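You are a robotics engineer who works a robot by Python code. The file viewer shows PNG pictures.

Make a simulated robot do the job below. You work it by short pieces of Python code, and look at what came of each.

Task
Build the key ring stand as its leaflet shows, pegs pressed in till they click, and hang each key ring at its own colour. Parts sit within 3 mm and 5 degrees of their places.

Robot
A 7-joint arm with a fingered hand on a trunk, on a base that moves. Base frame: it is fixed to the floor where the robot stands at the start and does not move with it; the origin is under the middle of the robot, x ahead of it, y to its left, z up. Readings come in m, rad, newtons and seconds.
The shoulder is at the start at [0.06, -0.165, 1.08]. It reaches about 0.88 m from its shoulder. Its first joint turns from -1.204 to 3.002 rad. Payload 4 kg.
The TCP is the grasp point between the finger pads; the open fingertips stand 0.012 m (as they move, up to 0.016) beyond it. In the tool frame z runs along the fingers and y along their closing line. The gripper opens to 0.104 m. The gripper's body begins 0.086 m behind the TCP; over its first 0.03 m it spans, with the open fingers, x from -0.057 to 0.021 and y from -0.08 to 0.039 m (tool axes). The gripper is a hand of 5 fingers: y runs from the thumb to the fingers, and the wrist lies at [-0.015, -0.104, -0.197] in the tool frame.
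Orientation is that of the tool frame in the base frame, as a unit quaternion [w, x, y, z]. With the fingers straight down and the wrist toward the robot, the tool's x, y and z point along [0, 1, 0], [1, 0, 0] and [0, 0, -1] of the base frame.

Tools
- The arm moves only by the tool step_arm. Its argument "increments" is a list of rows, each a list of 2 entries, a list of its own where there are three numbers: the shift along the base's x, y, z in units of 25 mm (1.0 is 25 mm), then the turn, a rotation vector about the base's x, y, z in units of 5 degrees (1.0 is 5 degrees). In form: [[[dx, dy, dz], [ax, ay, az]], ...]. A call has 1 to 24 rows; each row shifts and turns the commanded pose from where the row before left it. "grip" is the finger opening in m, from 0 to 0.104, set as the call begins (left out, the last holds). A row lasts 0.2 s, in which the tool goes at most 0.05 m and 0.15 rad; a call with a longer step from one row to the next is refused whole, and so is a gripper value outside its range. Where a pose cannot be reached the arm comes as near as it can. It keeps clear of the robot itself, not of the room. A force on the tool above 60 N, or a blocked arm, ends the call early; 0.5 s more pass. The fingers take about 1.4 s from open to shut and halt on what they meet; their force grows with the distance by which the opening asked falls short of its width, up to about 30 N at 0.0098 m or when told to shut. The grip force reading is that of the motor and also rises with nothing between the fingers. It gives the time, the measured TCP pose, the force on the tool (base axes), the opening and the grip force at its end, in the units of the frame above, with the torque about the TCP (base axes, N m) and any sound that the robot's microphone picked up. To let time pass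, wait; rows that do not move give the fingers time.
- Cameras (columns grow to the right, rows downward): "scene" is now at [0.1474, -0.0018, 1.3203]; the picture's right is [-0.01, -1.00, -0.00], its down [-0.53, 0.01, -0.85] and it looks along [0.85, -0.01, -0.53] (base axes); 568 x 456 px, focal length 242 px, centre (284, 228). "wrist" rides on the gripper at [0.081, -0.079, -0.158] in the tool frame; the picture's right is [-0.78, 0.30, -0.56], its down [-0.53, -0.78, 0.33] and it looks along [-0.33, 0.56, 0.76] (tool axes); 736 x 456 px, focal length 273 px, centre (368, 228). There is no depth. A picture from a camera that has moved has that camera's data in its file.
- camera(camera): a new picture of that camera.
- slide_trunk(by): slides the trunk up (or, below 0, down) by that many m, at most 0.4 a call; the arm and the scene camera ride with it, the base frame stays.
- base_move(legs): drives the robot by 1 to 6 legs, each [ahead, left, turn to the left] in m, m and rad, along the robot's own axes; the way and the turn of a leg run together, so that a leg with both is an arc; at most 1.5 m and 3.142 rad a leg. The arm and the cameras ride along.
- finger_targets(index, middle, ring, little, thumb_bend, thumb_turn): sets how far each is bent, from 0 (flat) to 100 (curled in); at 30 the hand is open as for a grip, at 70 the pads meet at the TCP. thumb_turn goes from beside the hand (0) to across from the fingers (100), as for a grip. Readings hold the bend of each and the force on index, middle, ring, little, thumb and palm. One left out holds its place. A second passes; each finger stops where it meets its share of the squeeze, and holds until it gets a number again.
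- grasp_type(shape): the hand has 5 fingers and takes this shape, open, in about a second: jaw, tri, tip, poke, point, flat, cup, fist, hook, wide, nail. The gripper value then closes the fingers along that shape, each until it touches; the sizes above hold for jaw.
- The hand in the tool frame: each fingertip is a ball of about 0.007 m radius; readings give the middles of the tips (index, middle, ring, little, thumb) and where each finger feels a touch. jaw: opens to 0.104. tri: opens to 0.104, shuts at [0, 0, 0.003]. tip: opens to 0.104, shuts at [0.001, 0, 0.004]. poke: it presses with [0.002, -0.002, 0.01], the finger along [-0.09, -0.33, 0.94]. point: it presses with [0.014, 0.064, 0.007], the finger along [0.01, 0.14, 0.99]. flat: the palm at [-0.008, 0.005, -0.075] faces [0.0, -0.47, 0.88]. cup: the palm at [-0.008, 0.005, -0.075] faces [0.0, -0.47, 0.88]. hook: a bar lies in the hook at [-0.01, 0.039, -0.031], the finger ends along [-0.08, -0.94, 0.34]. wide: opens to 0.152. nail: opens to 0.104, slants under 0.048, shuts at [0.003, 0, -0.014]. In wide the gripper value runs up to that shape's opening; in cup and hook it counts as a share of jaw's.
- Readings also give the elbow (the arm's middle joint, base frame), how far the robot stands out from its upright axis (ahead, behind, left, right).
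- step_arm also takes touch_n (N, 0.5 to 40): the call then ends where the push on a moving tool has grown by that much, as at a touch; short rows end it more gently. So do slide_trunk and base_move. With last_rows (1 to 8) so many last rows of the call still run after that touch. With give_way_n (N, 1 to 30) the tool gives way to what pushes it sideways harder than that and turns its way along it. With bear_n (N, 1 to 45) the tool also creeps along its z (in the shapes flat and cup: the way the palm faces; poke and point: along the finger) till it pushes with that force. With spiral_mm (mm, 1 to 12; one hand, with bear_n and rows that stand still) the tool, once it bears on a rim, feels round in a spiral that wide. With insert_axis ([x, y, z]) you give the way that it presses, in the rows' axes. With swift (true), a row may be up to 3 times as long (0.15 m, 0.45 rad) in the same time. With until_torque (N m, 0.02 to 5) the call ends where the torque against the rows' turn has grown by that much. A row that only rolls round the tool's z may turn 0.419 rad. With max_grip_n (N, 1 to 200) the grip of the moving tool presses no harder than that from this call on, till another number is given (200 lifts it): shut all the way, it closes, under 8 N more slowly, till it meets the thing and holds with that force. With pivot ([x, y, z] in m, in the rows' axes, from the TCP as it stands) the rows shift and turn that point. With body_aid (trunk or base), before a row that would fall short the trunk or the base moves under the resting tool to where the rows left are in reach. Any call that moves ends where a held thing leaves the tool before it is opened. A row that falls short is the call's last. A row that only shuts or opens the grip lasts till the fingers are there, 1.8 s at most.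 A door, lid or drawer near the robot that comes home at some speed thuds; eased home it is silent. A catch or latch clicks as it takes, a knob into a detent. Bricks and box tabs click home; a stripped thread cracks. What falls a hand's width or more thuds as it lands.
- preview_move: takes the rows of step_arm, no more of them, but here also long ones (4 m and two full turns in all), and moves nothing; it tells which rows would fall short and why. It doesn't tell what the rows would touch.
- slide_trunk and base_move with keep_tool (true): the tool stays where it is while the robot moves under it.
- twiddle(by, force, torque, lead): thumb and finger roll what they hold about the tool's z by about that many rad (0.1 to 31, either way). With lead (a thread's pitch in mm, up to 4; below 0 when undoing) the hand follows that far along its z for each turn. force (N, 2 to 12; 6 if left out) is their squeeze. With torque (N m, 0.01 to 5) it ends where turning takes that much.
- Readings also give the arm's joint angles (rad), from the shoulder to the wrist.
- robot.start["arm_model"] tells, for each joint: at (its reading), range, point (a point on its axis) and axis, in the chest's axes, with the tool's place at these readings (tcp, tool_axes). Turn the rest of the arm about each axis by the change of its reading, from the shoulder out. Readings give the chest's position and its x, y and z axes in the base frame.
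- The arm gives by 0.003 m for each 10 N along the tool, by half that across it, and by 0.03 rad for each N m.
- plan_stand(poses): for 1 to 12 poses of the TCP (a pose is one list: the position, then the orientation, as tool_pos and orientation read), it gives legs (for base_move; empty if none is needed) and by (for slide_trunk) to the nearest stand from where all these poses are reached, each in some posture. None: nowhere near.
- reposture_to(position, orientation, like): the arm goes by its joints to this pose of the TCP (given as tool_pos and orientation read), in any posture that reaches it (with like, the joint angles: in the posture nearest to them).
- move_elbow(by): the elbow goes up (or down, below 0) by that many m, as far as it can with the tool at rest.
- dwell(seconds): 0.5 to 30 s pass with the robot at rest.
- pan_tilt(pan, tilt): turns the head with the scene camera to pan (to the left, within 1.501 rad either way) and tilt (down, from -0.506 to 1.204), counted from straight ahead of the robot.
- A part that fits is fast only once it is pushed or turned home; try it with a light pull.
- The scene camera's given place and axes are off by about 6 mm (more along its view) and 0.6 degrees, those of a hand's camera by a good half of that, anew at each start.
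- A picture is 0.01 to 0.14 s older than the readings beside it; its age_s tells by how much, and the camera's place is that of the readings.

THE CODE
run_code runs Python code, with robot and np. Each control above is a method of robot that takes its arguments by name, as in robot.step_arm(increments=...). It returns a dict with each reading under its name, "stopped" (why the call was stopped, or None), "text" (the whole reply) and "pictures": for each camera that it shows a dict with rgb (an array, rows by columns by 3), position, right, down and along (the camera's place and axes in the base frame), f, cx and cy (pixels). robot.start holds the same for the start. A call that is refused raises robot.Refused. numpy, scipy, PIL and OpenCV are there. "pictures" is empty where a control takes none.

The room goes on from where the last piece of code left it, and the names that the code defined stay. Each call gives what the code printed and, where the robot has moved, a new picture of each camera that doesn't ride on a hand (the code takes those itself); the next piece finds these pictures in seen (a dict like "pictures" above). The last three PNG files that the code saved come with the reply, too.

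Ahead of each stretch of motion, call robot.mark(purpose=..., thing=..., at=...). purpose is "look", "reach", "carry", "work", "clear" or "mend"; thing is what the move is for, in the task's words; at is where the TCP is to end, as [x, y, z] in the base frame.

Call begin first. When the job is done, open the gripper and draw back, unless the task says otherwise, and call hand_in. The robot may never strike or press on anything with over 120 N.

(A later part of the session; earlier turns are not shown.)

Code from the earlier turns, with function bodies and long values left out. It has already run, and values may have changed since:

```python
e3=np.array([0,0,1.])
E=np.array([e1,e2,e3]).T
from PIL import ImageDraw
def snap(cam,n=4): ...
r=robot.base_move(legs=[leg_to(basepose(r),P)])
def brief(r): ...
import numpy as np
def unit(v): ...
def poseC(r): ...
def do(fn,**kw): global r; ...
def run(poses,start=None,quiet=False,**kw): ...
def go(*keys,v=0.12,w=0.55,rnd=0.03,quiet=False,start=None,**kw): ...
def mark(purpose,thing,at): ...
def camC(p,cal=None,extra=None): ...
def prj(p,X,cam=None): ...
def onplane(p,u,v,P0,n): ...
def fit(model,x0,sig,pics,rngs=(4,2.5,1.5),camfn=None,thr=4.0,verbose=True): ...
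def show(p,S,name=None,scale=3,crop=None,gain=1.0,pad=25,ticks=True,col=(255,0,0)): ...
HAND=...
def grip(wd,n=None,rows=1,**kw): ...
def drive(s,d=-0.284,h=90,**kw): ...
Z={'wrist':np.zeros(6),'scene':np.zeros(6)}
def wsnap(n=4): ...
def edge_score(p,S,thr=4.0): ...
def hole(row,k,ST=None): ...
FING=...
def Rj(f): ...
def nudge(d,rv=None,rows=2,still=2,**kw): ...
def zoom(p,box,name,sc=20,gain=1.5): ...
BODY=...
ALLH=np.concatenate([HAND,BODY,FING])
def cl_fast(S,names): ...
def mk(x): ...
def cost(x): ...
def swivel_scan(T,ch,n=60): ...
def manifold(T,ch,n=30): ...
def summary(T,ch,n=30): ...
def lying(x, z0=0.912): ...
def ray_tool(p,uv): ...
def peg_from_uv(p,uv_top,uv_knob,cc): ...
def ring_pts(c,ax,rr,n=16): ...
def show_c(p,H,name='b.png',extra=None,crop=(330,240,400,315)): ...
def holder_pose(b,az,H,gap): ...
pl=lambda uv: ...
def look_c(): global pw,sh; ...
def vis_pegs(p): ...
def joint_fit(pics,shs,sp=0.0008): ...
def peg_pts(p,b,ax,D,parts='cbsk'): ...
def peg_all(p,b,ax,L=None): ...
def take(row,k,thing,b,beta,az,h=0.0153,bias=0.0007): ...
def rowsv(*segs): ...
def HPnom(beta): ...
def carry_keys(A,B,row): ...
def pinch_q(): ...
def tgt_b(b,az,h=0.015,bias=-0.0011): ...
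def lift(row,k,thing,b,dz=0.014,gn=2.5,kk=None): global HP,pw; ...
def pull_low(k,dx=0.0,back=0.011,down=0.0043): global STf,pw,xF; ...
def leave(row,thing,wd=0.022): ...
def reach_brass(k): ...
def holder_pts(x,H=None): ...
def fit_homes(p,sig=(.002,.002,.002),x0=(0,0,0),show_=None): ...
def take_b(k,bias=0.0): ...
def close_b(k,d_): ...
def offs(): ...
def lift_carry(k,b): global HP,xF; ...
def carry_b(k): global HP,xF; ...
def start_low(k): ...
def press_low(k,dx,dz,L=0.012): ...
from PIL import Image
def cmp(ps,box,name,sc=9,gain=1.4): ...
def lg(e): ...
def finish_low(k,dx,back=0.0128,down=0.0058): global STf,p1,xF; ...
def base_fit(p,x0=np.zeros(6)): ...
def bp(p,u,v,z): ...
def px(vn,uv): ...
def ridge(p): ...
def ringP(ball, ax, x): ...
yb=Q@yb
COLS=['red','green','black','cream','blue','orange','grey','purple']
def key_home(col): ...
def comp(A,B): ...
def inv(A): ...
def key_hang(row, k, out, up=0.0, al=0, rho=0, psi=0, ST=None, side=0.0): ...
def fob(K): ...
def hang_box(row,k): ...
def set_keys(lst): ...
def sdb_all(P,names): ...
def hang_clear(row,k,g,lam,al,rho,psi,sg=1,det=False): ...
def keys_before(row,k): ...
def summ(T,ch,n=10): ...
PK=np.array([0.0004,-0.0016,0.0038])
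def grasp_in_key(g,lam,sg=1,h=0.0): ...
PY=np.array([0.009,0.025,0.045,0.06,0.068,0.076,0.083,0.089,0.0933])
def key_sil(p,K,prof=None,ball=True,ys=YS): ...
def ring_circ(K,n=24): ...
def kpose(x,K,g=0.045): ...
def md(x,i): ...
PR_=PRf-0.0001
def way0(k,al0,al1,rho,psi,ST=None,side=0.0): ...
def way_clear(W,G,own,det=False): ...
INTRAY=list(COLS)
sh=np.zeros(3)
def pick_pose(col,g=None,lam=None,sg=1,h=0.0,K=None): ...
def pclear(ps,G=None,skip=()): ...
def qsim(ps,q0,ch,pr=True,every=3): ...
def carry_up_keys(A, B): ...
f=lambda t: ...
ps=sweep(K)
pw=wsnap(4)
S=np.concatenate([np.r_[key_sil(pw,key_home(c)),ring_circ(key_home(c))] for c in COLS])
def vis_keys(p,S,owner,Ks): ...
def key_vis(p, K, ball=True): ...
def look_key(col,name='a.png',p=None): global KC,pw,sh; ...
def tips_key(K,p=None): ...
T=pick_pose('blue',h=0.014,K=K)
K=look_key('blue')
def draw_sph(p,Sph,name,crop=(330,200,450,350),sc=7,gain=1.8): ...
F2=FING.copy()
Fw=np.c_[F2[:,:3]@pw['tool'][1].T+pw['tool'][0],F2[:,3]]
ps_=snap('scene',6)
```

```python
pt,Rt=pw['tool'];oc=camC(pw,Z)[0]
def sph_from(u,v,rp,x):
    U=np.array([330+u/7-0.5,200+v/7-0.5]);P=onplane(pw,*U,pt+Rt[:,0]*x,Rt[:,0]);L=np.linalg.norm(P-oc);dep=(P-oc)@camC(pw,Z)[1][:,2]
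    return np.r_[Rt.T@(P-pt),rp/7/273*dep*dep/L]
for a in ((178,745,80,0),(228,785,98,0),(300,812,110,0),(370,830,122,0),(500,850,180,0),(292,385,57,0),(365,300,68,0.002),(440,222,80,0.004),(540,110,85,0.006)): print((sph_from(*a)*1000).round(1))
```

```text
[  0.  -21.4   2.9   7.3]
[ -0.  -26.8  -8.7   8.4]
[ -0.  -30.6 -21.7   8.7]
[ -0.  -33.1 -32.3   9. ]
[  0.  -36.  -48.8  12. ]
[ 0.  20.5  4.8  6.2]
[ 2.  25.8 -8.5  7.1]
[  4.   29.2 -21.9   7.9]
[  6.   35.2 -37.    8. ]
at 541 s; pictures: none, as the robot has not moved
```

```python
FING_old=FING.copy();nH=len(HAND)+len(BODY)
FING[0:5]=[[0,0.018,0.0045,0.0065],[0.002,0.0237,-0.0085,0.0073],[0.003,0.026,-0.015,0.0078],[0.004,0.0285,-0.022,0.008],[0.005,0.032,-0.03,0.0085]]
FING[5:7]=[[0.007,0.036,-0.037,0.009],[0.008,0.036,-0.042,0.0095]]
FING[10:17]=[[0,-0.0195,0.003,0.0075],[0,-0.025,-0.0087,0.0086],[0,-0.027,-0.015,0.0088],[0,-0.029,-0.022,0.009],[0,-0.032,-0.033,0.010],[0,-0.035,-0.048,0.0135],[0,-0.038,-0.062,0.02]]
ALLH[nH:]=FING
T=pick_pose('blue',h=-0.0008,K=K);d_=T[0]-pw['tool'][0];d_[0]*=0.6
do('step_arm',increments=rowsv((np.array([d_[0],d_[1],-0.003]),1),(np.array([0,0,-0.006]),2),(np.array([0,0,d_[2]+0.009]),4)),grip=0.0195,touch_n=1.8);brief(r)
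K=look_key('blue')
```

```text
stopped stopped in row 7: the force on the tool changed by as much as was asked; the commanded pose now lies on the row's line, as far along as the tool got | tcpC [0.652  0.2571 0.906 ] F [-0.0817  0.2887  1.4   ] M [ 0.0082 -0.0289  0.02  ] w 0.0191 gf 0.0
  axesC [-0.022 -0.652 -0.758] [-0.999 -0.018  0.045] [-0.043  0.758 -0.651] q [0.297, 1.045, -0.675, 1.098, -0.614, 0.827, 0.29]
  ff [0.0, 0.0, 0.0, 0.0, 1.2, 0.0] bend [62.0, 93.0, 95.0, 96.0, 63.0, 100.0] baseC [ 0.251  -0.2793] 89.5 chestz 1.3693 elbowC [ 0.703  -0.1509  1.1991]
  >> touch: [-, -, -, -, [0.0033, -0.0214, 0.0126]] | joints allow a turn about the tool's z of: [2.618, -2.618] | stopped in row 7: the force on the tool changed by as much as was asked; the commanded pose now lies on the row's line, as far along as the tool got
 tray shift [ 0.3 -0.8 -0.6] sd [0.1 0.2 0.1] score 89 of 393 | own [-0.  -0.1] -0.1 score 9 of 64
 tips in key frame (across, along, above) mm [[-19.4, 49.9, 7.2], [14.7, 50.8, 6.7]]
at 543 s; pictures: scene, a.png
```

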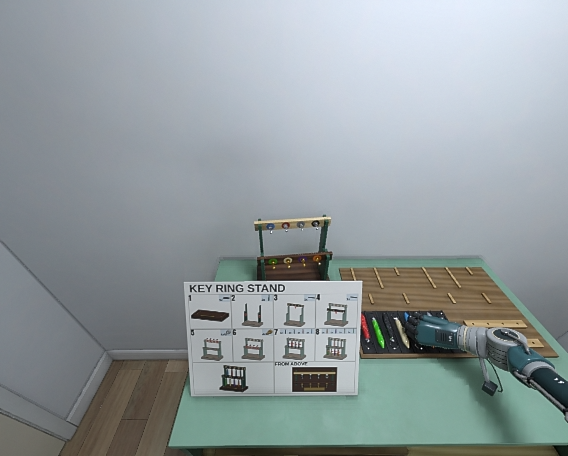

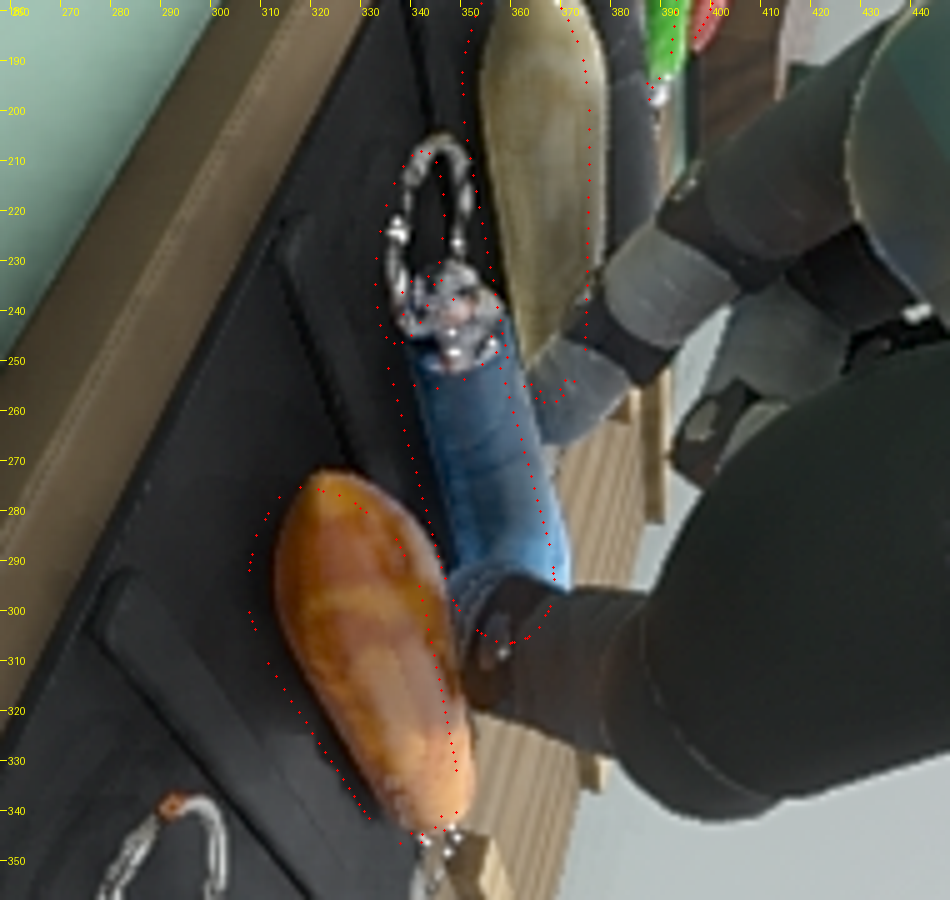

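```python
def look_key(col,name='a.png',p=None):
    global pw,sh,KC
    pw=p or wsnap(4);p=pw
    Kf=lambda x:{c:(key_home(c)[0]+x,key_home(c)[1]) for c in INTRAY}
    Ks=Kf(sh);own=np.concatenate([[c]*len(key_sil(p,Ks[c])) for c in INTRAY]);S0=np.concatenate([key_sil(p,Ks[c]) for c in INTRAY])
    ok=vis_keys(p,S0,own,Ks)&np.concatenate([key_vis(p,Ks[c]) for c in INTRAY])&((own!='black')|(col=='black'))
    cam=camC(p,Z);ok&=((S0[:,:3]-cam[0])@cam[1][:,2]>0.05)
    md=lambda x,i:np.concatenate([key_sil(p,K) for K in Kf(x).values()])[ok];best=None
    u,v=cam[1][:,0],cam[1][:,1]
    for a,b_ in ((0,0),(1,0),(-1,0),(0,1),(0,-1),(1,1),(1,-1),(-1,1),(-1,-1)):
        x,sd=fit(md,np.array([0,-0.0007,-0.0005])+(a*u+b_*v)*0.0017,[.002,.002,.002],[p],(3,2,1.3),verbose=False);s_=edge_score(p,md(x,0))
        if best is None or s_>best[0]: best=(s_,x,sd)
        if s_>0.45*ok.sum(): break
    s_,x,sd=best;sh=x;K=Kf(x)[col];okc=ok[own==col]
    md2=lambda y,i:key_sil(p,kpose([y[0],y[1],0,0,y[2]],K))[okc]
    y,sd2=fit(md2,np.zeros(3),[.0006,.0004,.01],[p],(2,1.3),verbose=False);KC=kpose([y[0],y[1],0,0,y[2]],K)
    print(' tray shift',(x*1000).round(1),'sd',(sd*1000).round(1),'score',round(s_),'of',ok.sum(),'| own',(y[:2]*1000).round(1),np.degrees(y[2]).round(1),'score',round(edge_score(p,md2(y,0))),'of',okc.sum())
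    tips_key(KC);c=prj(p,KC[0]+KC[1][:,1]*0.04)[0]
    show(p,np.r_[md(x,0)[own[ok]!=col],md2(y,0),ring_circ(KC)],name,scale=5,crop=(int(c[0]-95),int(c[1]-95),int(c[0]+95),int(c[1]+85)),gain=1.4);return KC
K=look_key('blue');print(pw['tool'][0],pw['tool_read'][0],pw['tips'][[0,4]])
tc=pw['tool'][0]+pw['tool'][1]@np.array(r['touch'][4]);print('touch in key frame',((tc-K[0])@K[1]*1000).round(1))
```

```text
tray shift [-1.3 -1.7  1.4] sd [0.1 0.2 0.1] score 146 of 393 | own [-0.2 -0.3] -0.2 score 22 of 64
 tips in key frame (across, along, above) mm [[-17.6, 50.9, 5.1], [16.5, 51.9, 4.6]]
[0.6496 0.258  0.9082] [0.652  0.2571 0.906 ] [[-0.0008  0.0164  0.0037]
 [-0.0017 -0.0177  0.0032]]
touch in key frame [19.6 55.6 -5.6]
at 543 s; pictures: a.png
```

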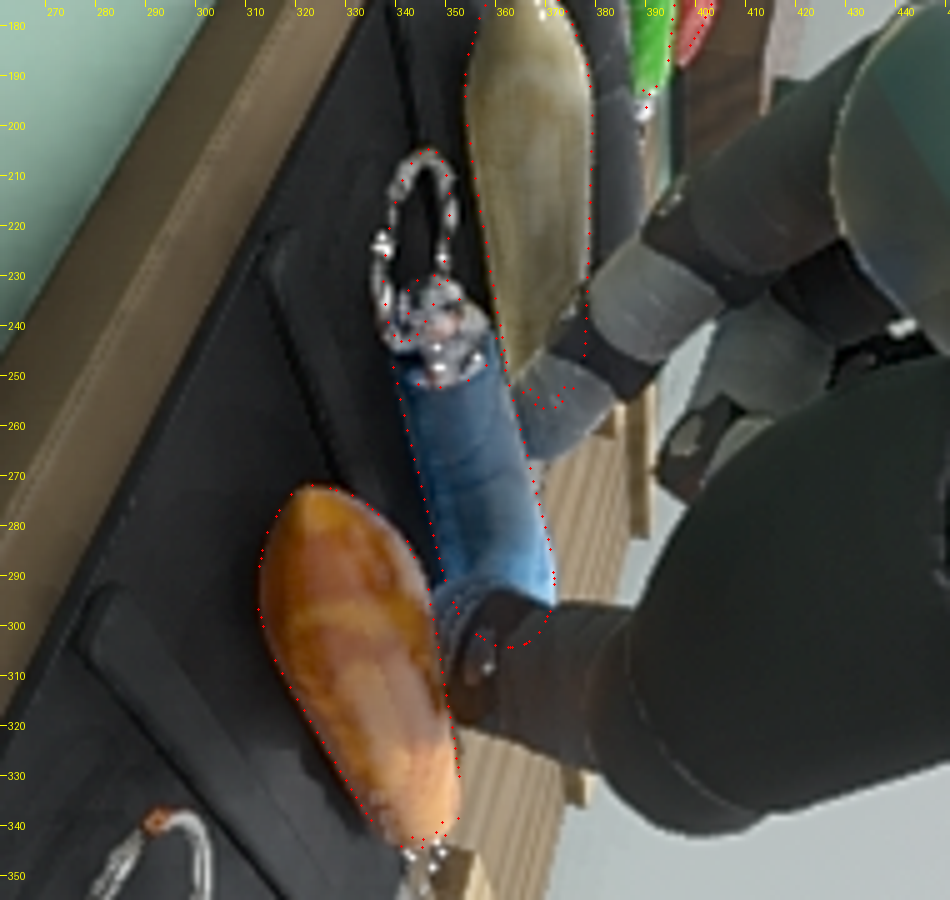

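```python
def touches(K,p=None):
    p=p or pw
    for j,nm in ((0,'index'),(4,'thumb')):
        t=r.get('touch')
        if t and t[j] is not None: print('  ',nm,'touch in key frame',((p['tool'][0]+p['tool'][1]@np.array(t[j])-K[0])@K[1]*1000).round(1),'F',r['finger forces'][j])
rv=np.array([0,-np.radians(4.0),0]);dp=np.cross(rv,np.array([-0.018,0,0.008]))+[0.0012,0,0]
print(dp)
nudge(dp,rv,rows=4,still=0,grip=0.015,touch_n=1.8)
K=look_key('blue');touches(K)
```

```text
[ 0.0006  0.     -0.0013]
stopped stopped in row 4: the force on the tool changed by as much as was asked; the commanded pose now lies on the row's line, as far along as the tool got | tcpC [0.6518 0.2578 0.9039] F [ 1.5631 -1.1166  2.7   ] M [0.0605 0.0067 0.    ] w 0.015 gf 0.1
  axesC [ 0.007 -0.648 -0.762] [-1.    -0.017  0.005] [-0.017  0.762 -0.648] q [0.29, 1.058, -0.682, 1.134, -0.635, 0.778, 0.29]
  ff [2.0, 0.1, 0.0, 0.0, 0.5, 0.1] bend [64.0, 93.0, 95.0, 96.0, 64.0, 100.0] baseC [ 0.251  -0.2793] 89.5 chestz 1.3693 elbowC [ 0.7064 -0.1583  1.2018]
  >> touch: [[0.0027, 0.0167, 0.0123], -, -, -, [0.0036, -0.019, 0.0127]] | joints allow a turn about the tool's z of: [2.618, -2.618] | stopped in row 4: the force on the tool changed by as much as was asked; the commanded pose now lies on the row's line, as far along as the tool got
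 tray shift [-0.4 -2.3  0.3] sd [0.  0.2 0.1] score 155 of 393 | own [-0.2 -0.3] 0.1 score 21 of 64
 tips in key frame (across, along, above) mm [[-16.1, 50.6, 2.6], [14.2, 50.7, 4.2]]
   index touch in key frame [-18.4  55.3  -4.3] F 2.0
   thumb touch in key frame [17.3 55.6 -5.4] F 0.5
at 544 s; pictures: scene, a.png
```

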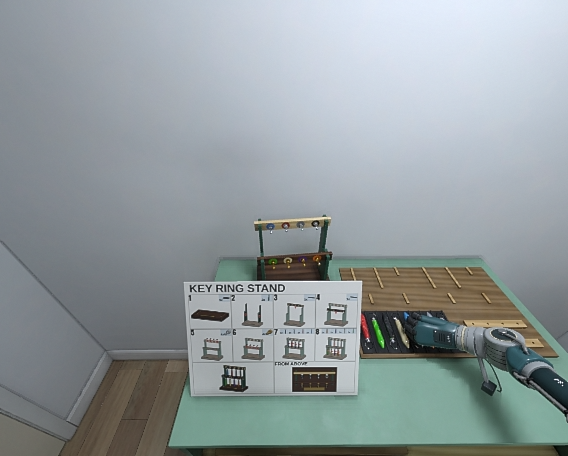

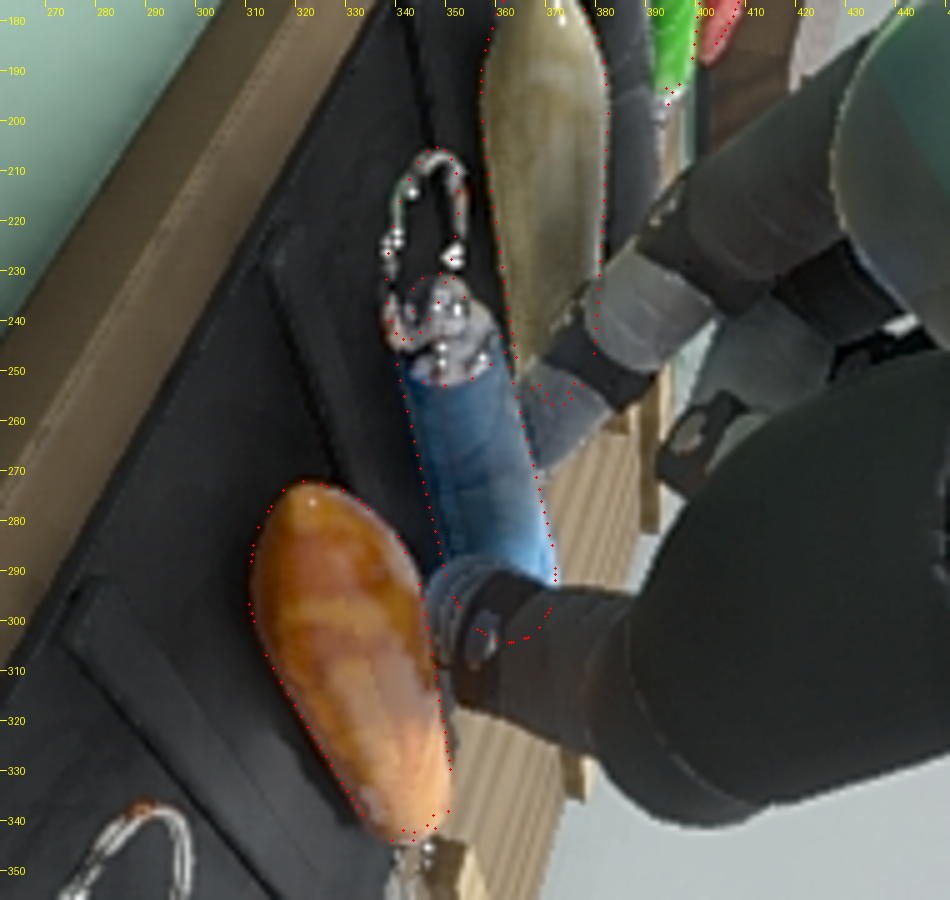

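```python
rv=np.array([0,-np.radians(3.5),0]);dp=np.cross(rv,np.array([-0.017,0,0.008]))+[0.0004,0,0]
rows=[[[0,0,0],[0,0,0]]]*2+[[(E@dp/0.025/3).tolist(),(E@rv/np.radians(5)/3).tolist()]]*3
do('step_arm',increments=rows,grip=0.0115,max_grip_n=1.5);brief(r)
K=look_key('blue','b.png');touches(K)
grip(0,6,rows=3)
K=look_key('blue');touches(K)
```

```text
stopped None | tcpC [0.6507 0.2578 0.904 ] F [-0.4938  0.276   5.9   ] M [0.0305 0.1126 0.03  ] w 0.0158 gf 1.3
  axesC [ 0.063 -0.644 -0.762] [-0.998 -0.02  -0.065] [ 0.026  0.765 -0.644] q [0.295, 1.082, -0.712, 1.19, -0.684, 0.705, 0.312]
  ff [6.9, 0.0, 0.1, 0.0, 0.8, 0.0] bend [65.0, 95.0, 97.0, 98.0, 64.0, 100.0] baseC [ 0.2509 -0.2793] 89.5 chestz 1.3697 elbowC [ 0.7088 -0.1581  1.2098]
  >> touch: [[0.0029, 0.0142, 0.0109], -, -, -, [0.0007, -0.0076, 0.004]] | joints allow a turn about the tool's z of: [2.618, -2.618]
 tray shift [-0.3 -0.7  0.2] sd [0.  0.2 0. ] score 166 of 399 | own [-1.6 -0.1] 0.0 score 9 of 64
 tips in key frame (across, along, above) mm [[-13.4, 48.5, 2.3], [13.1, 48.9, 6.6]]
   index touch in key frame [-14.6  53.   -3.8] F 6.9
   thumb touch in key frame [ 6.9 49.8  3.8] F 0.8
stopped None | tcpC [0.6503 0.2579 0.904 ] F [-1.2908  0.1544  6.    ] M [0.073  0.0726 0.01  ] w 0.0141 gf 5.8
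  axesC [ 0.063 -0.644 -0.762] [-0.998 -0.02  -0.065] [ 0.026  0.765 -0.644] q [0.295, 1.082, -0.712, 1.19, -0.684, 0.707, 0.312]
  ff [8.1, 0.1, 0.0, 0.1, 4.0, 0.0] bend [66.0, 100.0, 100.0, 100.0, 65.0, 100.0] baseC [ 0.251  -0.2793] 89.5 chestz 1.3696 elbowC [ 0.7088 -0.1581  1.2098]
  >> mean force: [-1.35, -0.1, 5.94] | touch: [[0.003, 0.0111, 0.009], -, -, -, [0.0022, -0.0066, 0.005]] | joints allow a turn about the tool's z of: [2.618, -2.618]
 tray shift [-0.2 -1.4  0.3] sd [0.  0.2 0.1] score 134 of 399 | own [-0.3 -0.1] -0.2 score 4 of 64
 tips in key frame (across, along, above) mm [[-15.2, 48.5, 3.2], [9.7, 49.7, 5.8]]
   index touch in key frame [-13.3  52.4  -2.6] F 8.1
   thumb touch in key frame [ 4.3 50.4  1.8] F 4.0
at 547 s; pictures: scene, b.png, a.png
```

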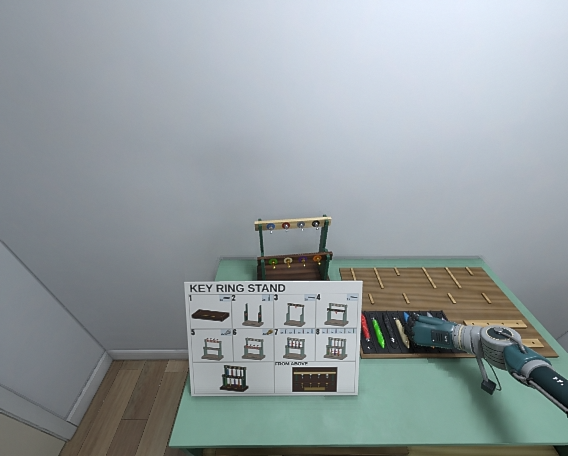

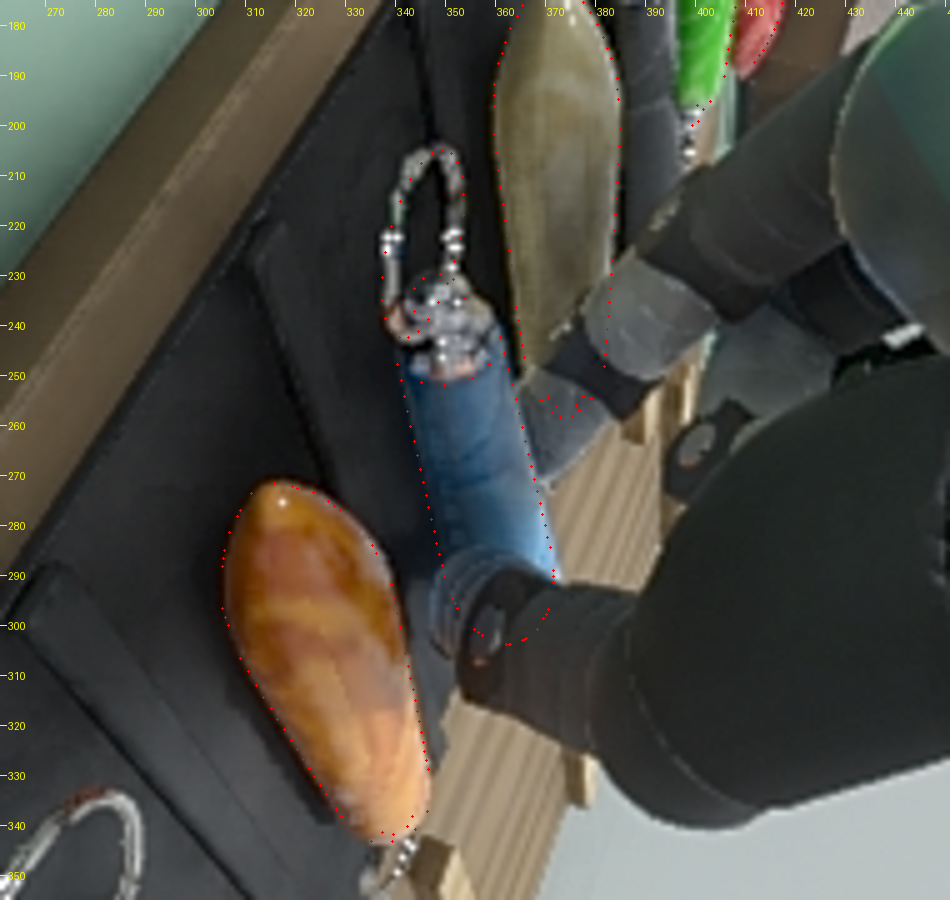

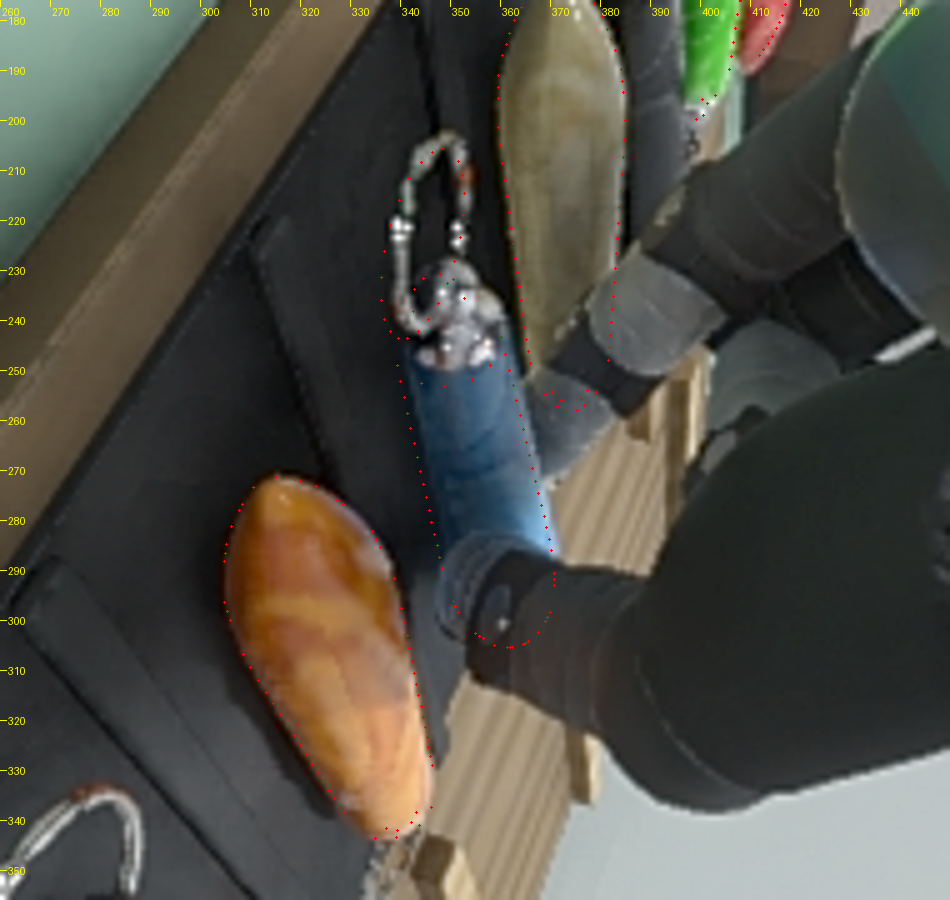

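```python
mark('mend','blue key ring',poseC(r)[0]-[0,0,0.002])
do('step_arm',increments=rowsv((np.array([0,0,0.0014]),1)),max_grip_n=1);brief(r)
rv=np.array([0,np.radians(9),0]);dp=np.cross(rv,np.array([0.0165,0,0.009]))+[-0.0005,0,0];print(dp)
nudge(dp,rv,rows=5,still=0,touch_n=3.5)
K=look_key('blue');touches(K)
```

```text
stopped None | tcpC [0.6509 0.2575 0.9045] F [-0.4121 -0.0127  3.6   ] M [ 0.036   0.0933 -0.03  ] w 0.0115 gf 1.3
  axesC [ 0.062 -0.647 -0.76 ] [-0.998 -0.019 -0.065] [ 0.027  0.762 -0.646] q [0.293, 1.086, -0.712, 1.196, -0.684, 0.702, 0.316]
  ff [4.3, 0.0, 0.0, 0.0, 1.4, 0.1] bend [65.0, 98.0, 100.0, 100.0, 65.0, 100.0] baseC [ 0.251  -0.2793] 89.5 chestz 1.3694 elbowC [ 0.71   -0.1601  1.2108]
  >> touch: [[0.003, 0.0123, 0.0093], -, -, -, [0.0023, -0.0074, 0.0054]] | joints allow a turn about the tool's z of: [2.618, -2.618]
[ 0.0009  0.     -0.0026]
stopped stopped in row 5: the force on the tool changed by as much as was asked; the commanded pose now lies on the row's line, as far along as the tool got | tcpC [0.6527 0.2577 0.9033] F [-0.1924 -0.0545  1.7   ] M [ 0.0082 -0.0289  0.02  ] w 0.0103 gf 1.0
  axesC [-0.039 -0.649 -0.76 ] [-0.997 -0.02   0.069] [-0.06   0.761 -0.646] q [0.297, 1.031, -0.663, 1.07, -0.597, 0.859, 0.271]
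  ff [1.2, 0.1, 0.0, 0.1, 2.7, 0.0] bend [64.0, 95.0, 96.0, 98.0, 66.0, 100.0] baseC [ 0.251  -0.2793] 89.5 chestz 1.3694 elbowC [ 0.699  -0.153   1.1967]
  >> touch: [[0.0001, 0.0073, 0.0047], -, -, -, [0.0005, -0.0119, 0.0091]] | joints allow a turn about the tool's z of: [2.618, -2.618] | stopped in row 5: the force on the tool changed by as much as was asked; the commanded pose now lies on the row's line, as far along as the tool got
 tray shift [ 0.4 -0.8 -0. ] sd [0.1 0.2 0.1] score 126 of 385 | own [0.4 0.1] 0.7 score 18 of 64
 tips in key frame (across, along, above) mm [[-13.8, 50.3, 3.6], [12.6, 51.9, 4.4]]
   index touch in key frame [-9.1 51.1  2.6] F 1.2
   thumb touch in key frame [ 9.8 54.2 -2. ] F 2.7
at 549 s; pictures: scene, a.png
```

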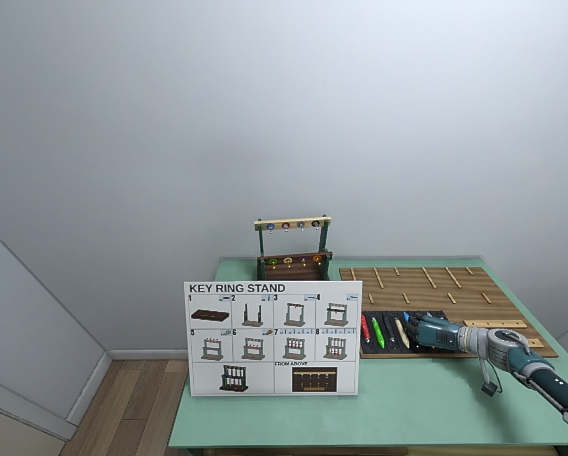

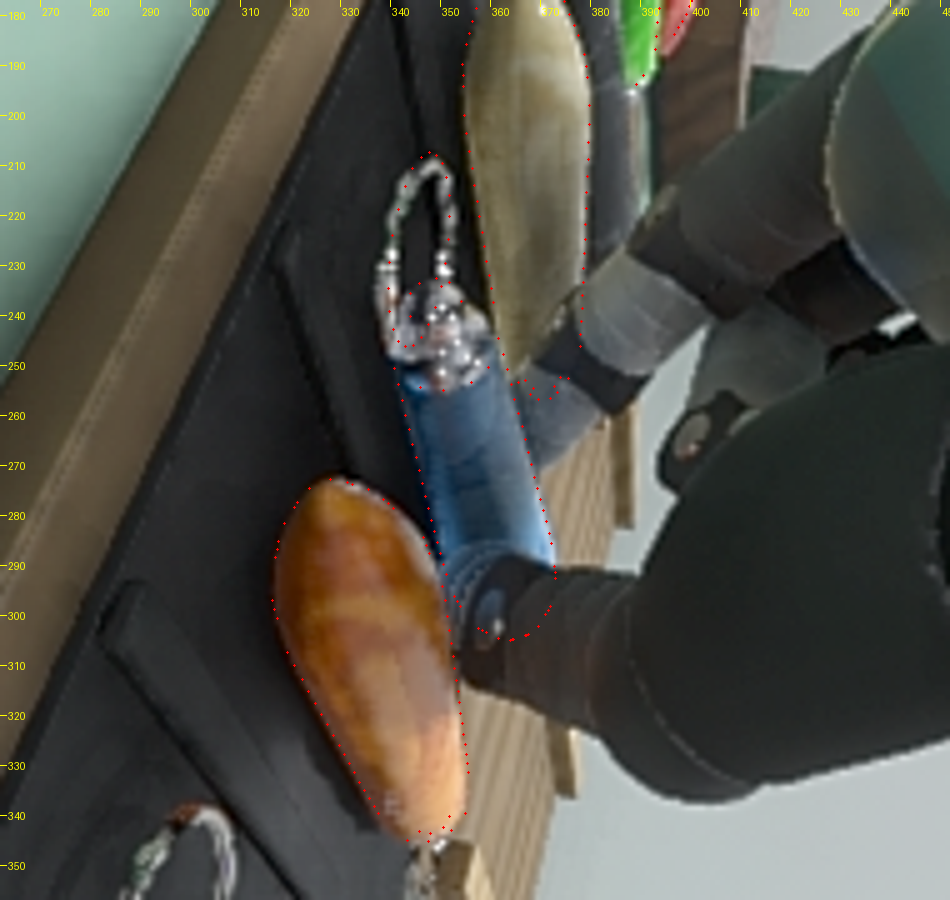

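```python
p=wsnap(10);pP=p
Image.fromarray((np.clip(p['rgb']/255.,0,1)**0.6*330).clip(0,255).astype(np.uint8)).crop((150,150,400,456)).resize((1000,1224),Image.BICUBIC).save('a.png')
L=[]
for i in range(4,9):
    s0=0.4902+0.036*i
    for ds,z in ((-0.0015,0.8955),(0.0015,0.8955),(0.0015,0.893)):
        for d_ in np.arange(0.185,0.25,0.004): L.append(np.r_[np.array([s0+ds,d_,z])+sh,0,1,0])
im=dict(p);im['rgb']=(np.clip(p['rgb']/255.,0,1)**0.6*330).clip(0,255).astype(np.uint8)
show(im,np.array(L),'b.png',scale=5,crop=(180,200,380,440))
```

```text
at 549 s; pictures: a.png, b.png
```

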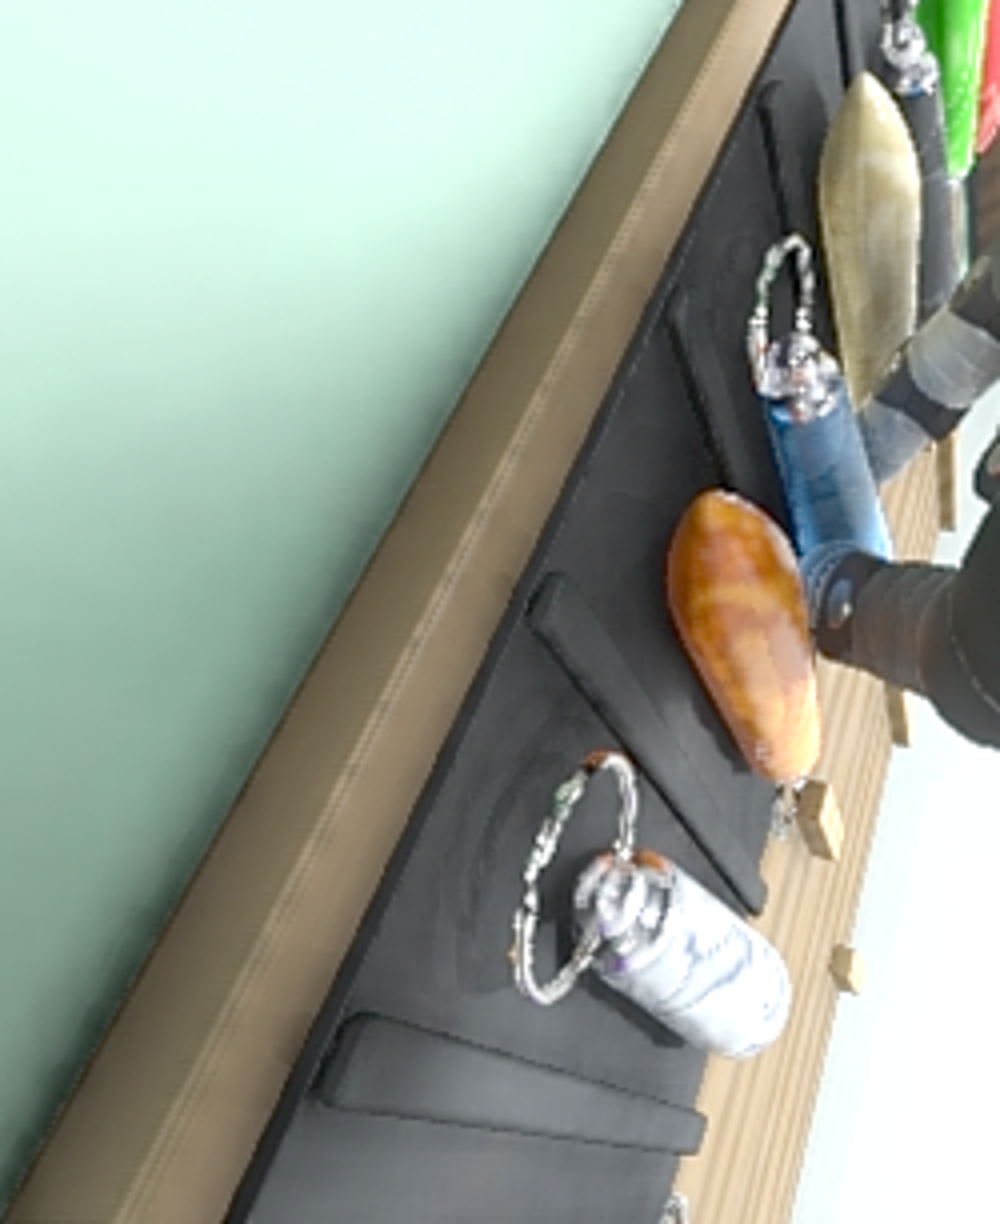

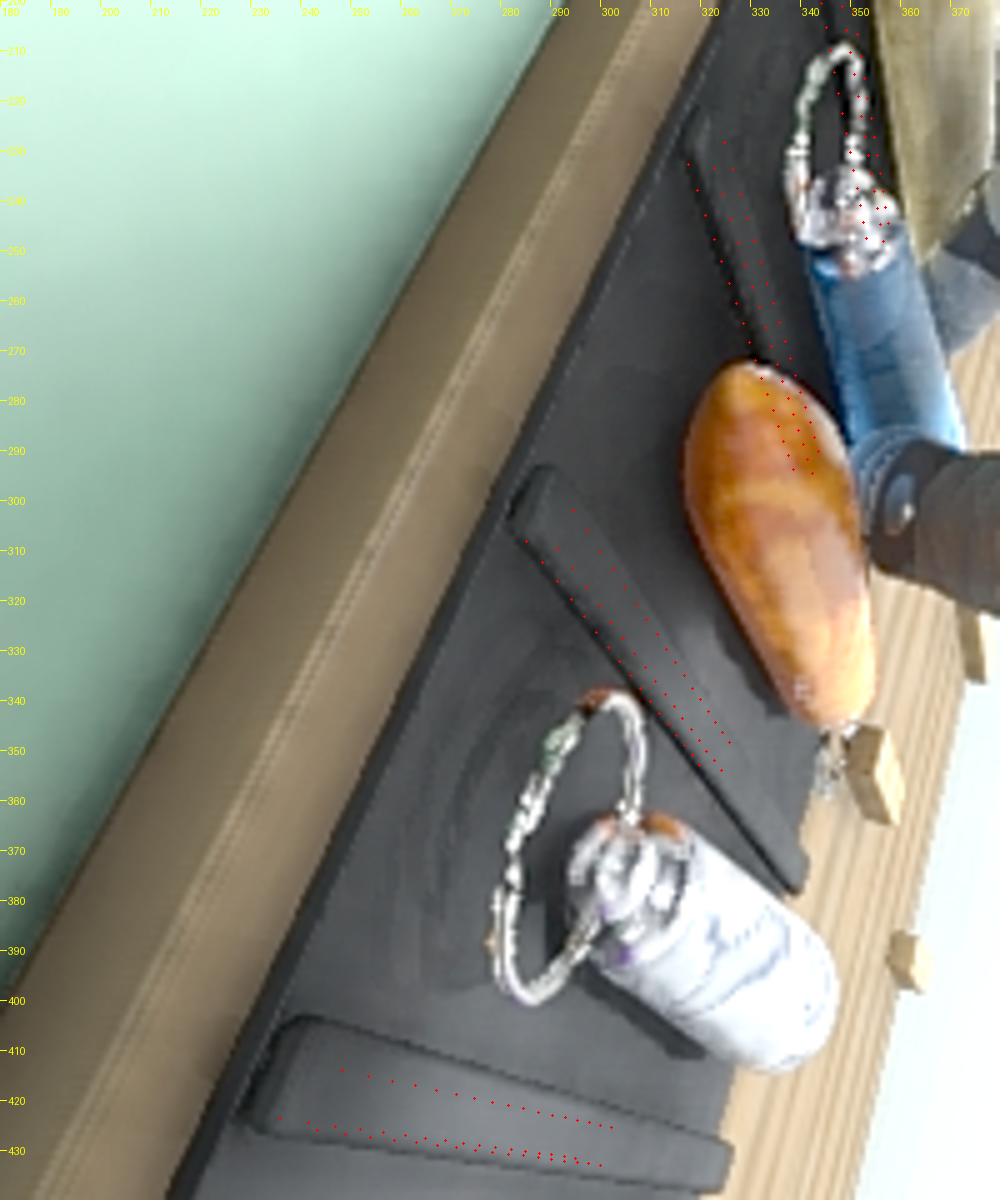

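```python
mark('reach','blue key ring',poseC(r)[0]-[0,0,0.001])
rv=np.array([0,-np.radians(3),0]);dp=np.cross(rv,np.array([-0.016,0,0.009]))+[0,0,-0.0006]
nudge(dp,rv,rows=3,still=0)
grip(0,4,rows=2)
K=look_key('blue','b.png');touches(K);K0=K;p0=pw
```

```text
stopped None | tcpC [0.65   0.2591 0.9044] F [ 0.8914 -0.5792  7.6   ] M [0.0153 0.0563 0.01  ] w 0.0103 gf 1.1
  axesC [ 0.005 -0.648 -0.761] [-1.    -0.02   0.011] [-0.022  0.761 -0.648] q [0.298, 1.052, -0.688, 1.124, -0.635, 0.789, 0.293]
  ff [7.5, 0.0, 0.0, 0.0, 1.8, 0.1] bend [65.0, 95.0, 96.0, 98.0, 66.0, 100.0] baseC [ 0.251  -0.2793] 89.5 chestz 1.3699 elbowC [ 0.7027 -0.1564  1.2028]
  >> touch: [[0.0029, 0.0129, 0.0108], -, -, -, [0.0012, -0.0079, 0.0045]] | joints allow a turn about the tool's z of: [2.618, -2.618]
stopped None | tcpC [0.6496 0.2593 0.9043] F [ 0.6318 -0.0291  7.5   ] M [0.051  0.0768 0.    ] w 0.0115 gf 4.2
  axesC [ 0.005 -0.648 -0.761] [-1.    -0.02   0.011] [-0.022  0.761 -0.648] q [0.298, 1.052, -0.688, 1.124, -0.635, 0.789, 0.293]
  ff [9.3, 0.1, 0.1, 0.0, 4.3, 0.1] bend [66.0, 98.0, 99.0, 100.0, 65.0, 100.0] baseC [ 0.251  -0.2793] 89.5 chestz 1.3698 elbowC [ 0.7027 -0.1564  1.2028]
  >> mean force: [0.37, -0.47, 7.42] | touch: [[0.0023, 0.0109, 0.0088], -, -, -, [0.001, -0.0079, 0.0037]] | joints allow a turn about the tool's z of: [2.618, -2.618]
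 tray shift [ 0.3 -0.   0.7] sd [0.  0.2 0.1] score 130 of 394 | own [-1.  -0.3] -0.1 score 14 of 64
 tips in key frame (across, along, above) mm [[-14.3, 49.9, 2.9], [10.9, 50.9, 3.3]]
   index touch in key frame [-13.2  52.8  -2. ] F 9.3
   thumb touch in key frame [ 5.7 50.3  2.2] F 4.3
at 551 s; pictures: scene, b.png
```

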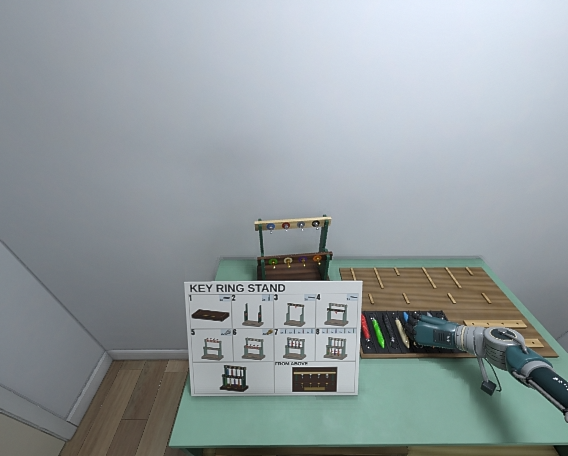

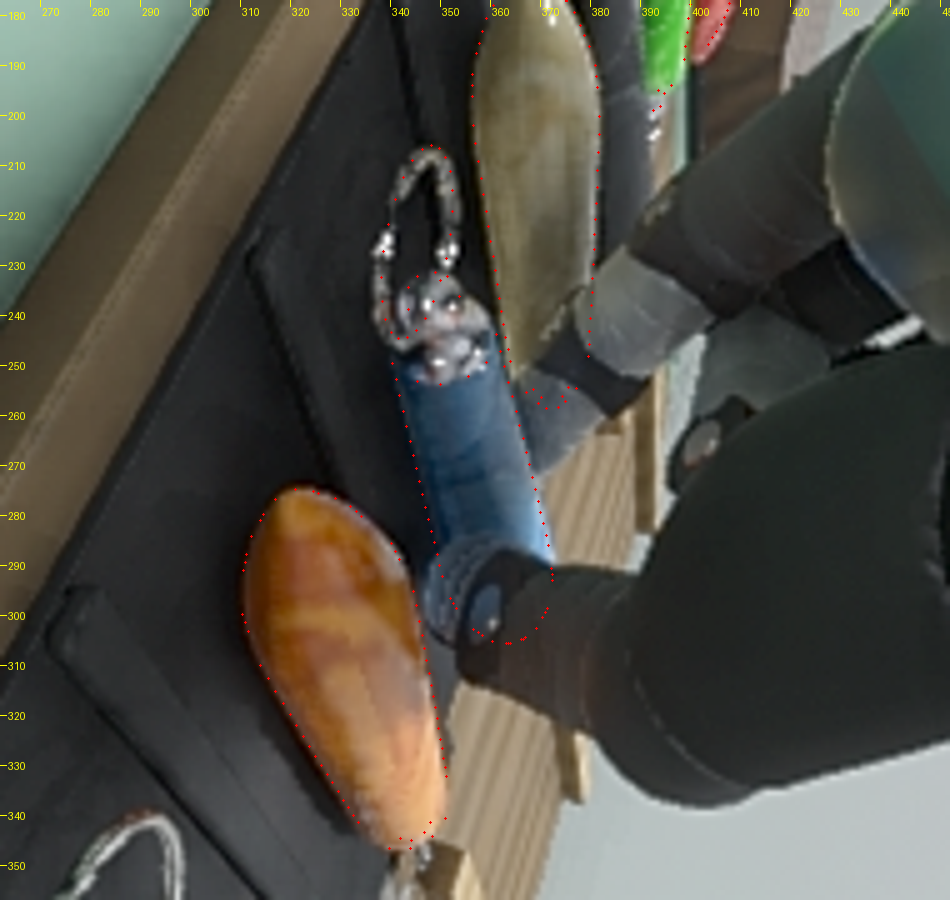

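```python
mark('carry','blue key ring',hole(0,0)[0]-yb*0.017-e3*0.06)
do('step_arm',increments=rowsv((e3*0.003,1),(e3*0.005,2),(np.zeros(3),1)));brief(r)
pA=wsnap(4);print(r['fingertips'][0],r['fingertips'][4])
do('dwell',seconds=2.0);brief(r);pB=wsnap(4);print(r['fingertips'][0],r['fingertips'][4])
def cmph(ps,box,name,sc=7,gain=1.5):
    ims=[Image.fromarray(np.clip(p['rgb'][box[1]:box[3],box[0]:box[2]].astype(float)*gain,0,255).astype(np.uint8)).resize(((box[2]-box[0])*sc,(box[3]-box[1])*sc),Image.BICUBIC) for p in ps]
    W=Image.new('RGB',(sum(i.width for i in ims),ims[0].height));x=0
    for i in ims: W.paste(i,(x,0));x+=i.width
    W.save(name)
cmph([p0,pA,pB],(325,195,390,320),'a.png')
```

```text
stopped None | tcpC [0.6513 0.2572 0.9093] F [0.5773 0.1634 0.7   ] M [ 0.0151 -0.0165 -0.02  ] w 0.0115 gf 3.1
  axesC [ 0.008 -0.654 -0.756] [-1.    -0.021  0.008] [-0.02   0.756 -0.654] q [0.295, 1.073, -0.691, 1.154, -0.639, 0.777, 0.312]
  ff [2.7, 0.1, 0.0, 0.0, 2.5, 0.0] bend [65.0, 98.0, 99.0, 100.0, 65.0, 100.0] baseC [ 0.251  -0.2793] 89.5 chestz 1.3696 elbowC [ 0.7099 -0.1574  1.208 ]
  >> touch: [[0.0019, 0.0066, 0.005], -, -, -, [0.0032, -0.0077, 0.0049]] | joints allow a turn about the tool's z of: [2.618, -2.618]
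[0.0006, 0.0121, 0.0034] [0.0011, -0.0136, 0.0035]
stopped None | tcpC [0.6513 0.2574 0.9092] F [-0.9186  0.6754 -0.5   ] M [-0.0261 -0.0178  0.01  ] w 0.0094 gf 3.1
  axesC [ 0.008 -0.654 -0.756] [-1.    -0.021  0.008] [-0.02   0.756 -0.654] q [0.295, 1.073, -0.689, 1.152, -0.637, 0.777, 0.312]
  ff [2.6, 0.0, 0.0, 0.0, 2.3, 0.1] bend [65.0, 97.0, 99.0, 100.0, 67.0, 100.0] baseC [ 0.251  -0.2793] 89.5 chestz 1.3696 elbowC [ 0.7099 -0.1574  1.208 ]
  >> mean force: [0.0, 0.04, -0.12] | touch: [[0.0008, 0.0082, 0.0047], -, -, -, [0.0023, -0.0072, 0.0049]]
[0.0011, 0.0125, 0.0037] [-0.0004, -0.0128, 0.0031]
at 554 s; pictures: scene, a.png
```

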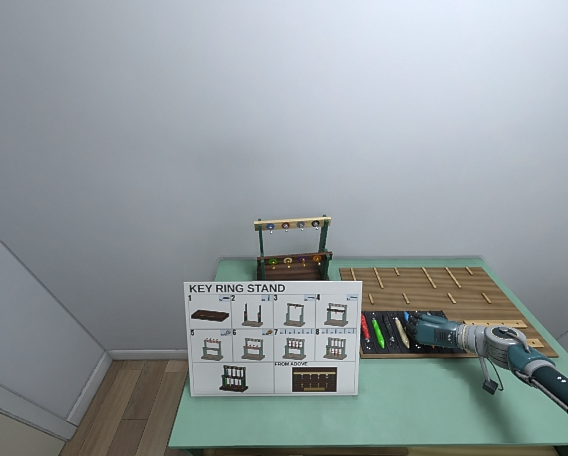

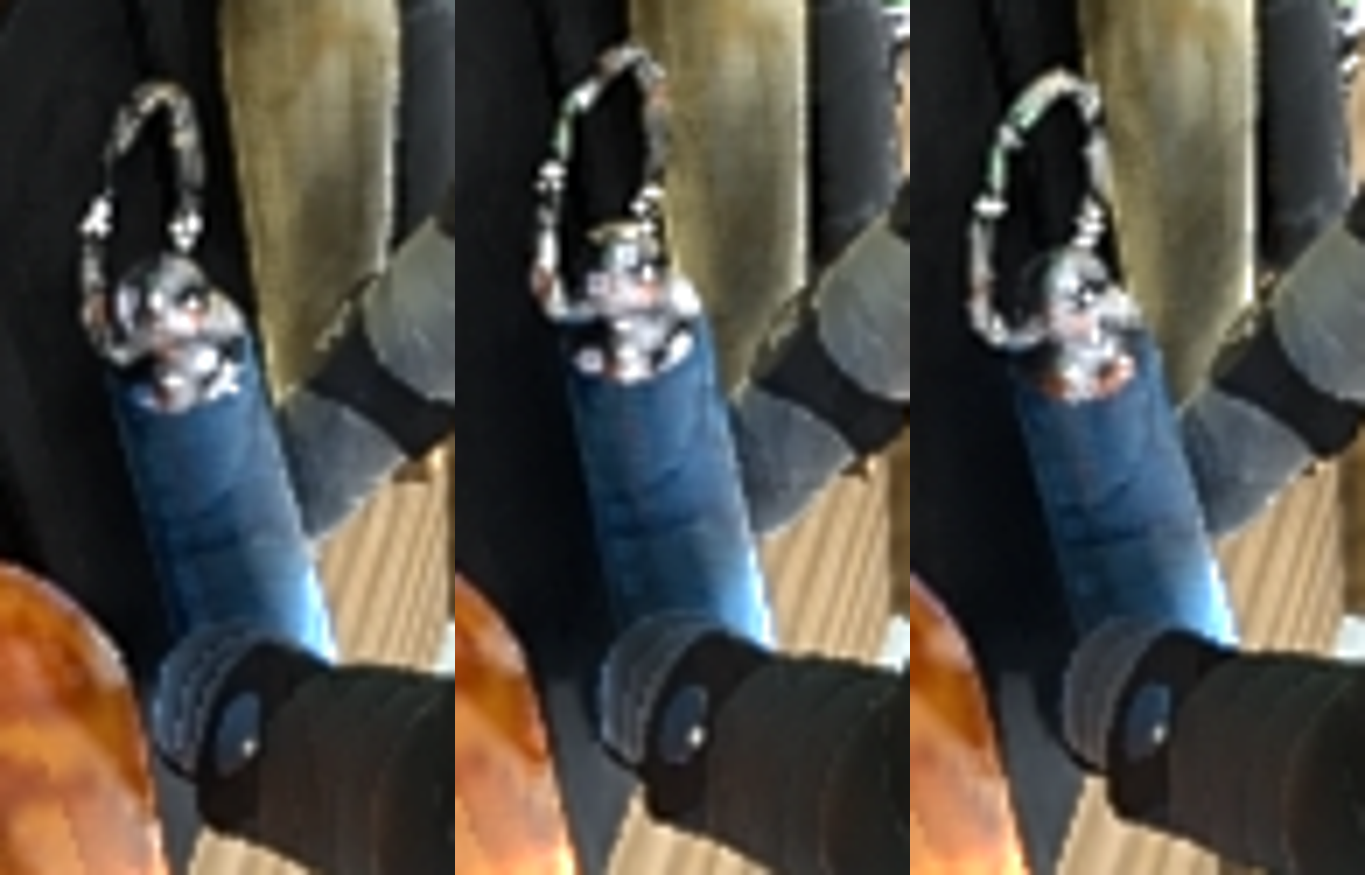

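```python
def thumb_mask(p):
    m=Image.new('L',(736,456),0);d=ImageDraw.Draw(m)
    d.polygon([(346,296),(350,287),(358,282),(368,284),(388,286),(395,262),(420,245),(425,190),(445,168),(480,168),(540,205),(650,275),(736,285),(736,456),(540,456),(485,375),(470,325),(430,345),(402,345),(380,330),(352,315)],fill=255)
    return np.array(m)
def fit_key(p,Kh,sig=(.001,.001,.001,.03,.03),starts=None,verbose=True):
    # Kh: key pose in the tool frame; returns key pose (C frame)
    q=dict(p);q['mask']=thumb_mask(p);K=comp(p['tool'],Kh);ok=key_vis(p,K);g=float((p['tool'][0]+p['tool'][1]@PK-K[0])@K[1][:,1])
    md=lambda x,i:key_sil(p,kpose(x,K,g))[ok];best=None
    for a,b_ in starts or ((0,0),(.03,0),(-.03,0),(0,.03),(0,-.03)):
        x,sd=fit(md,np.r_[0,0,0,a,b_],sig,[q],(3,2,1.3),thr=2.5,verbose=False);s_=edge_score(q,md(x,0),2.5)
        if best is None or s_>best[0]: best=(s_,x,sd)
    s_,x,sd=best;K2=kpose(x,K,g);H=comp(inv(p['tool']),K2)
    if verbose: print(' key change',(K[1].T@x[:3]*1000).round(1),np.degrees(x[3:]).round(1),'score',round(s_),'of',ok.sum(),'| pinch in key',((p['tool'][0]+p['tool'][1]@PK-K2[0])@K2[1]*1000).round(1),'t in tool',H[1][:,1].round(3))
    return K2,H,md(x,0)
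H0=comp(inv(p0['tool']),K0);Hs=[]
H=H0
for p in (p0,pA,pB):
    K2,H,S=fit_key(p,H)
do('dwell',seconds=2.0);brief(r);pC=wsnap(4);K2,H,S=fit_key(pC,H)
cmph([pA,pB,pC],(325,195,390,320),'a.png');show(pC,np.r_[S,ring_circ(K2)],'b.png',scale=7,crop=(315,190,400,320),gain=1.5)
```

```text
key change [-0.4 -0.6  0.1] [0.3 0.8] score 34 of 64 | pinch in key [-0.2 51.2  2.5] t in tool [-0.674 -0.008  0.739]
 key change [-0.1 -0.3 -1.1] [-0.3 -3.3] score 36 of 64 | pinch in key [-0.1 51.5  3.6] t in tool [-0.668 -0.065  0.741]
 key change [-0.2  0.3  0.3] [0.6 2.6] score 32 of 64 | pinch in key [ 0.  51.2  3.3] t in tool [-0.677 -0.02   0.736]
stopped None | tcpC [0.6513 0.2574 0.9092] F [0.2487 0.59   1.    ] M [ 0.0151 -0.0165 -0.01  ] w 0.0094 gf 3.3
  axesC [ 0.008 -0.654 -0.756] [-1.    -0.021  0.008] [-0.02   0.756 -0.654] q [0.295, 1.073, -0.689, 1.152, -0.637, 0.777, 0.312]
  ff [2.6, 0.1, 0.0, 0.1, 2.2, 0.1] bend [65.0, 97.0, 99.0, 100.0, 67.0, 100.0] baseC [ 0.251  -0.2793] 89.5 chestz 1.3696 elbowC [ 0.7099 -0.1574  1.208 ]
  >> mean force: [0.03, 0.02, -0.14] | touch: [[0.001, 0.0078, 0.0049], -, -, -, [0.0021, -0.0069, 0.0059]]
 key change [-0.4 -0.1 -0.2] [-0.3  0.6] score 33 of 64 | pinch in key [ 0.5 51.3  3.6] t in tool [-0.673 -0.009  0.74 ]
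at 556 s; pictures: scene, a.png, b.png
```

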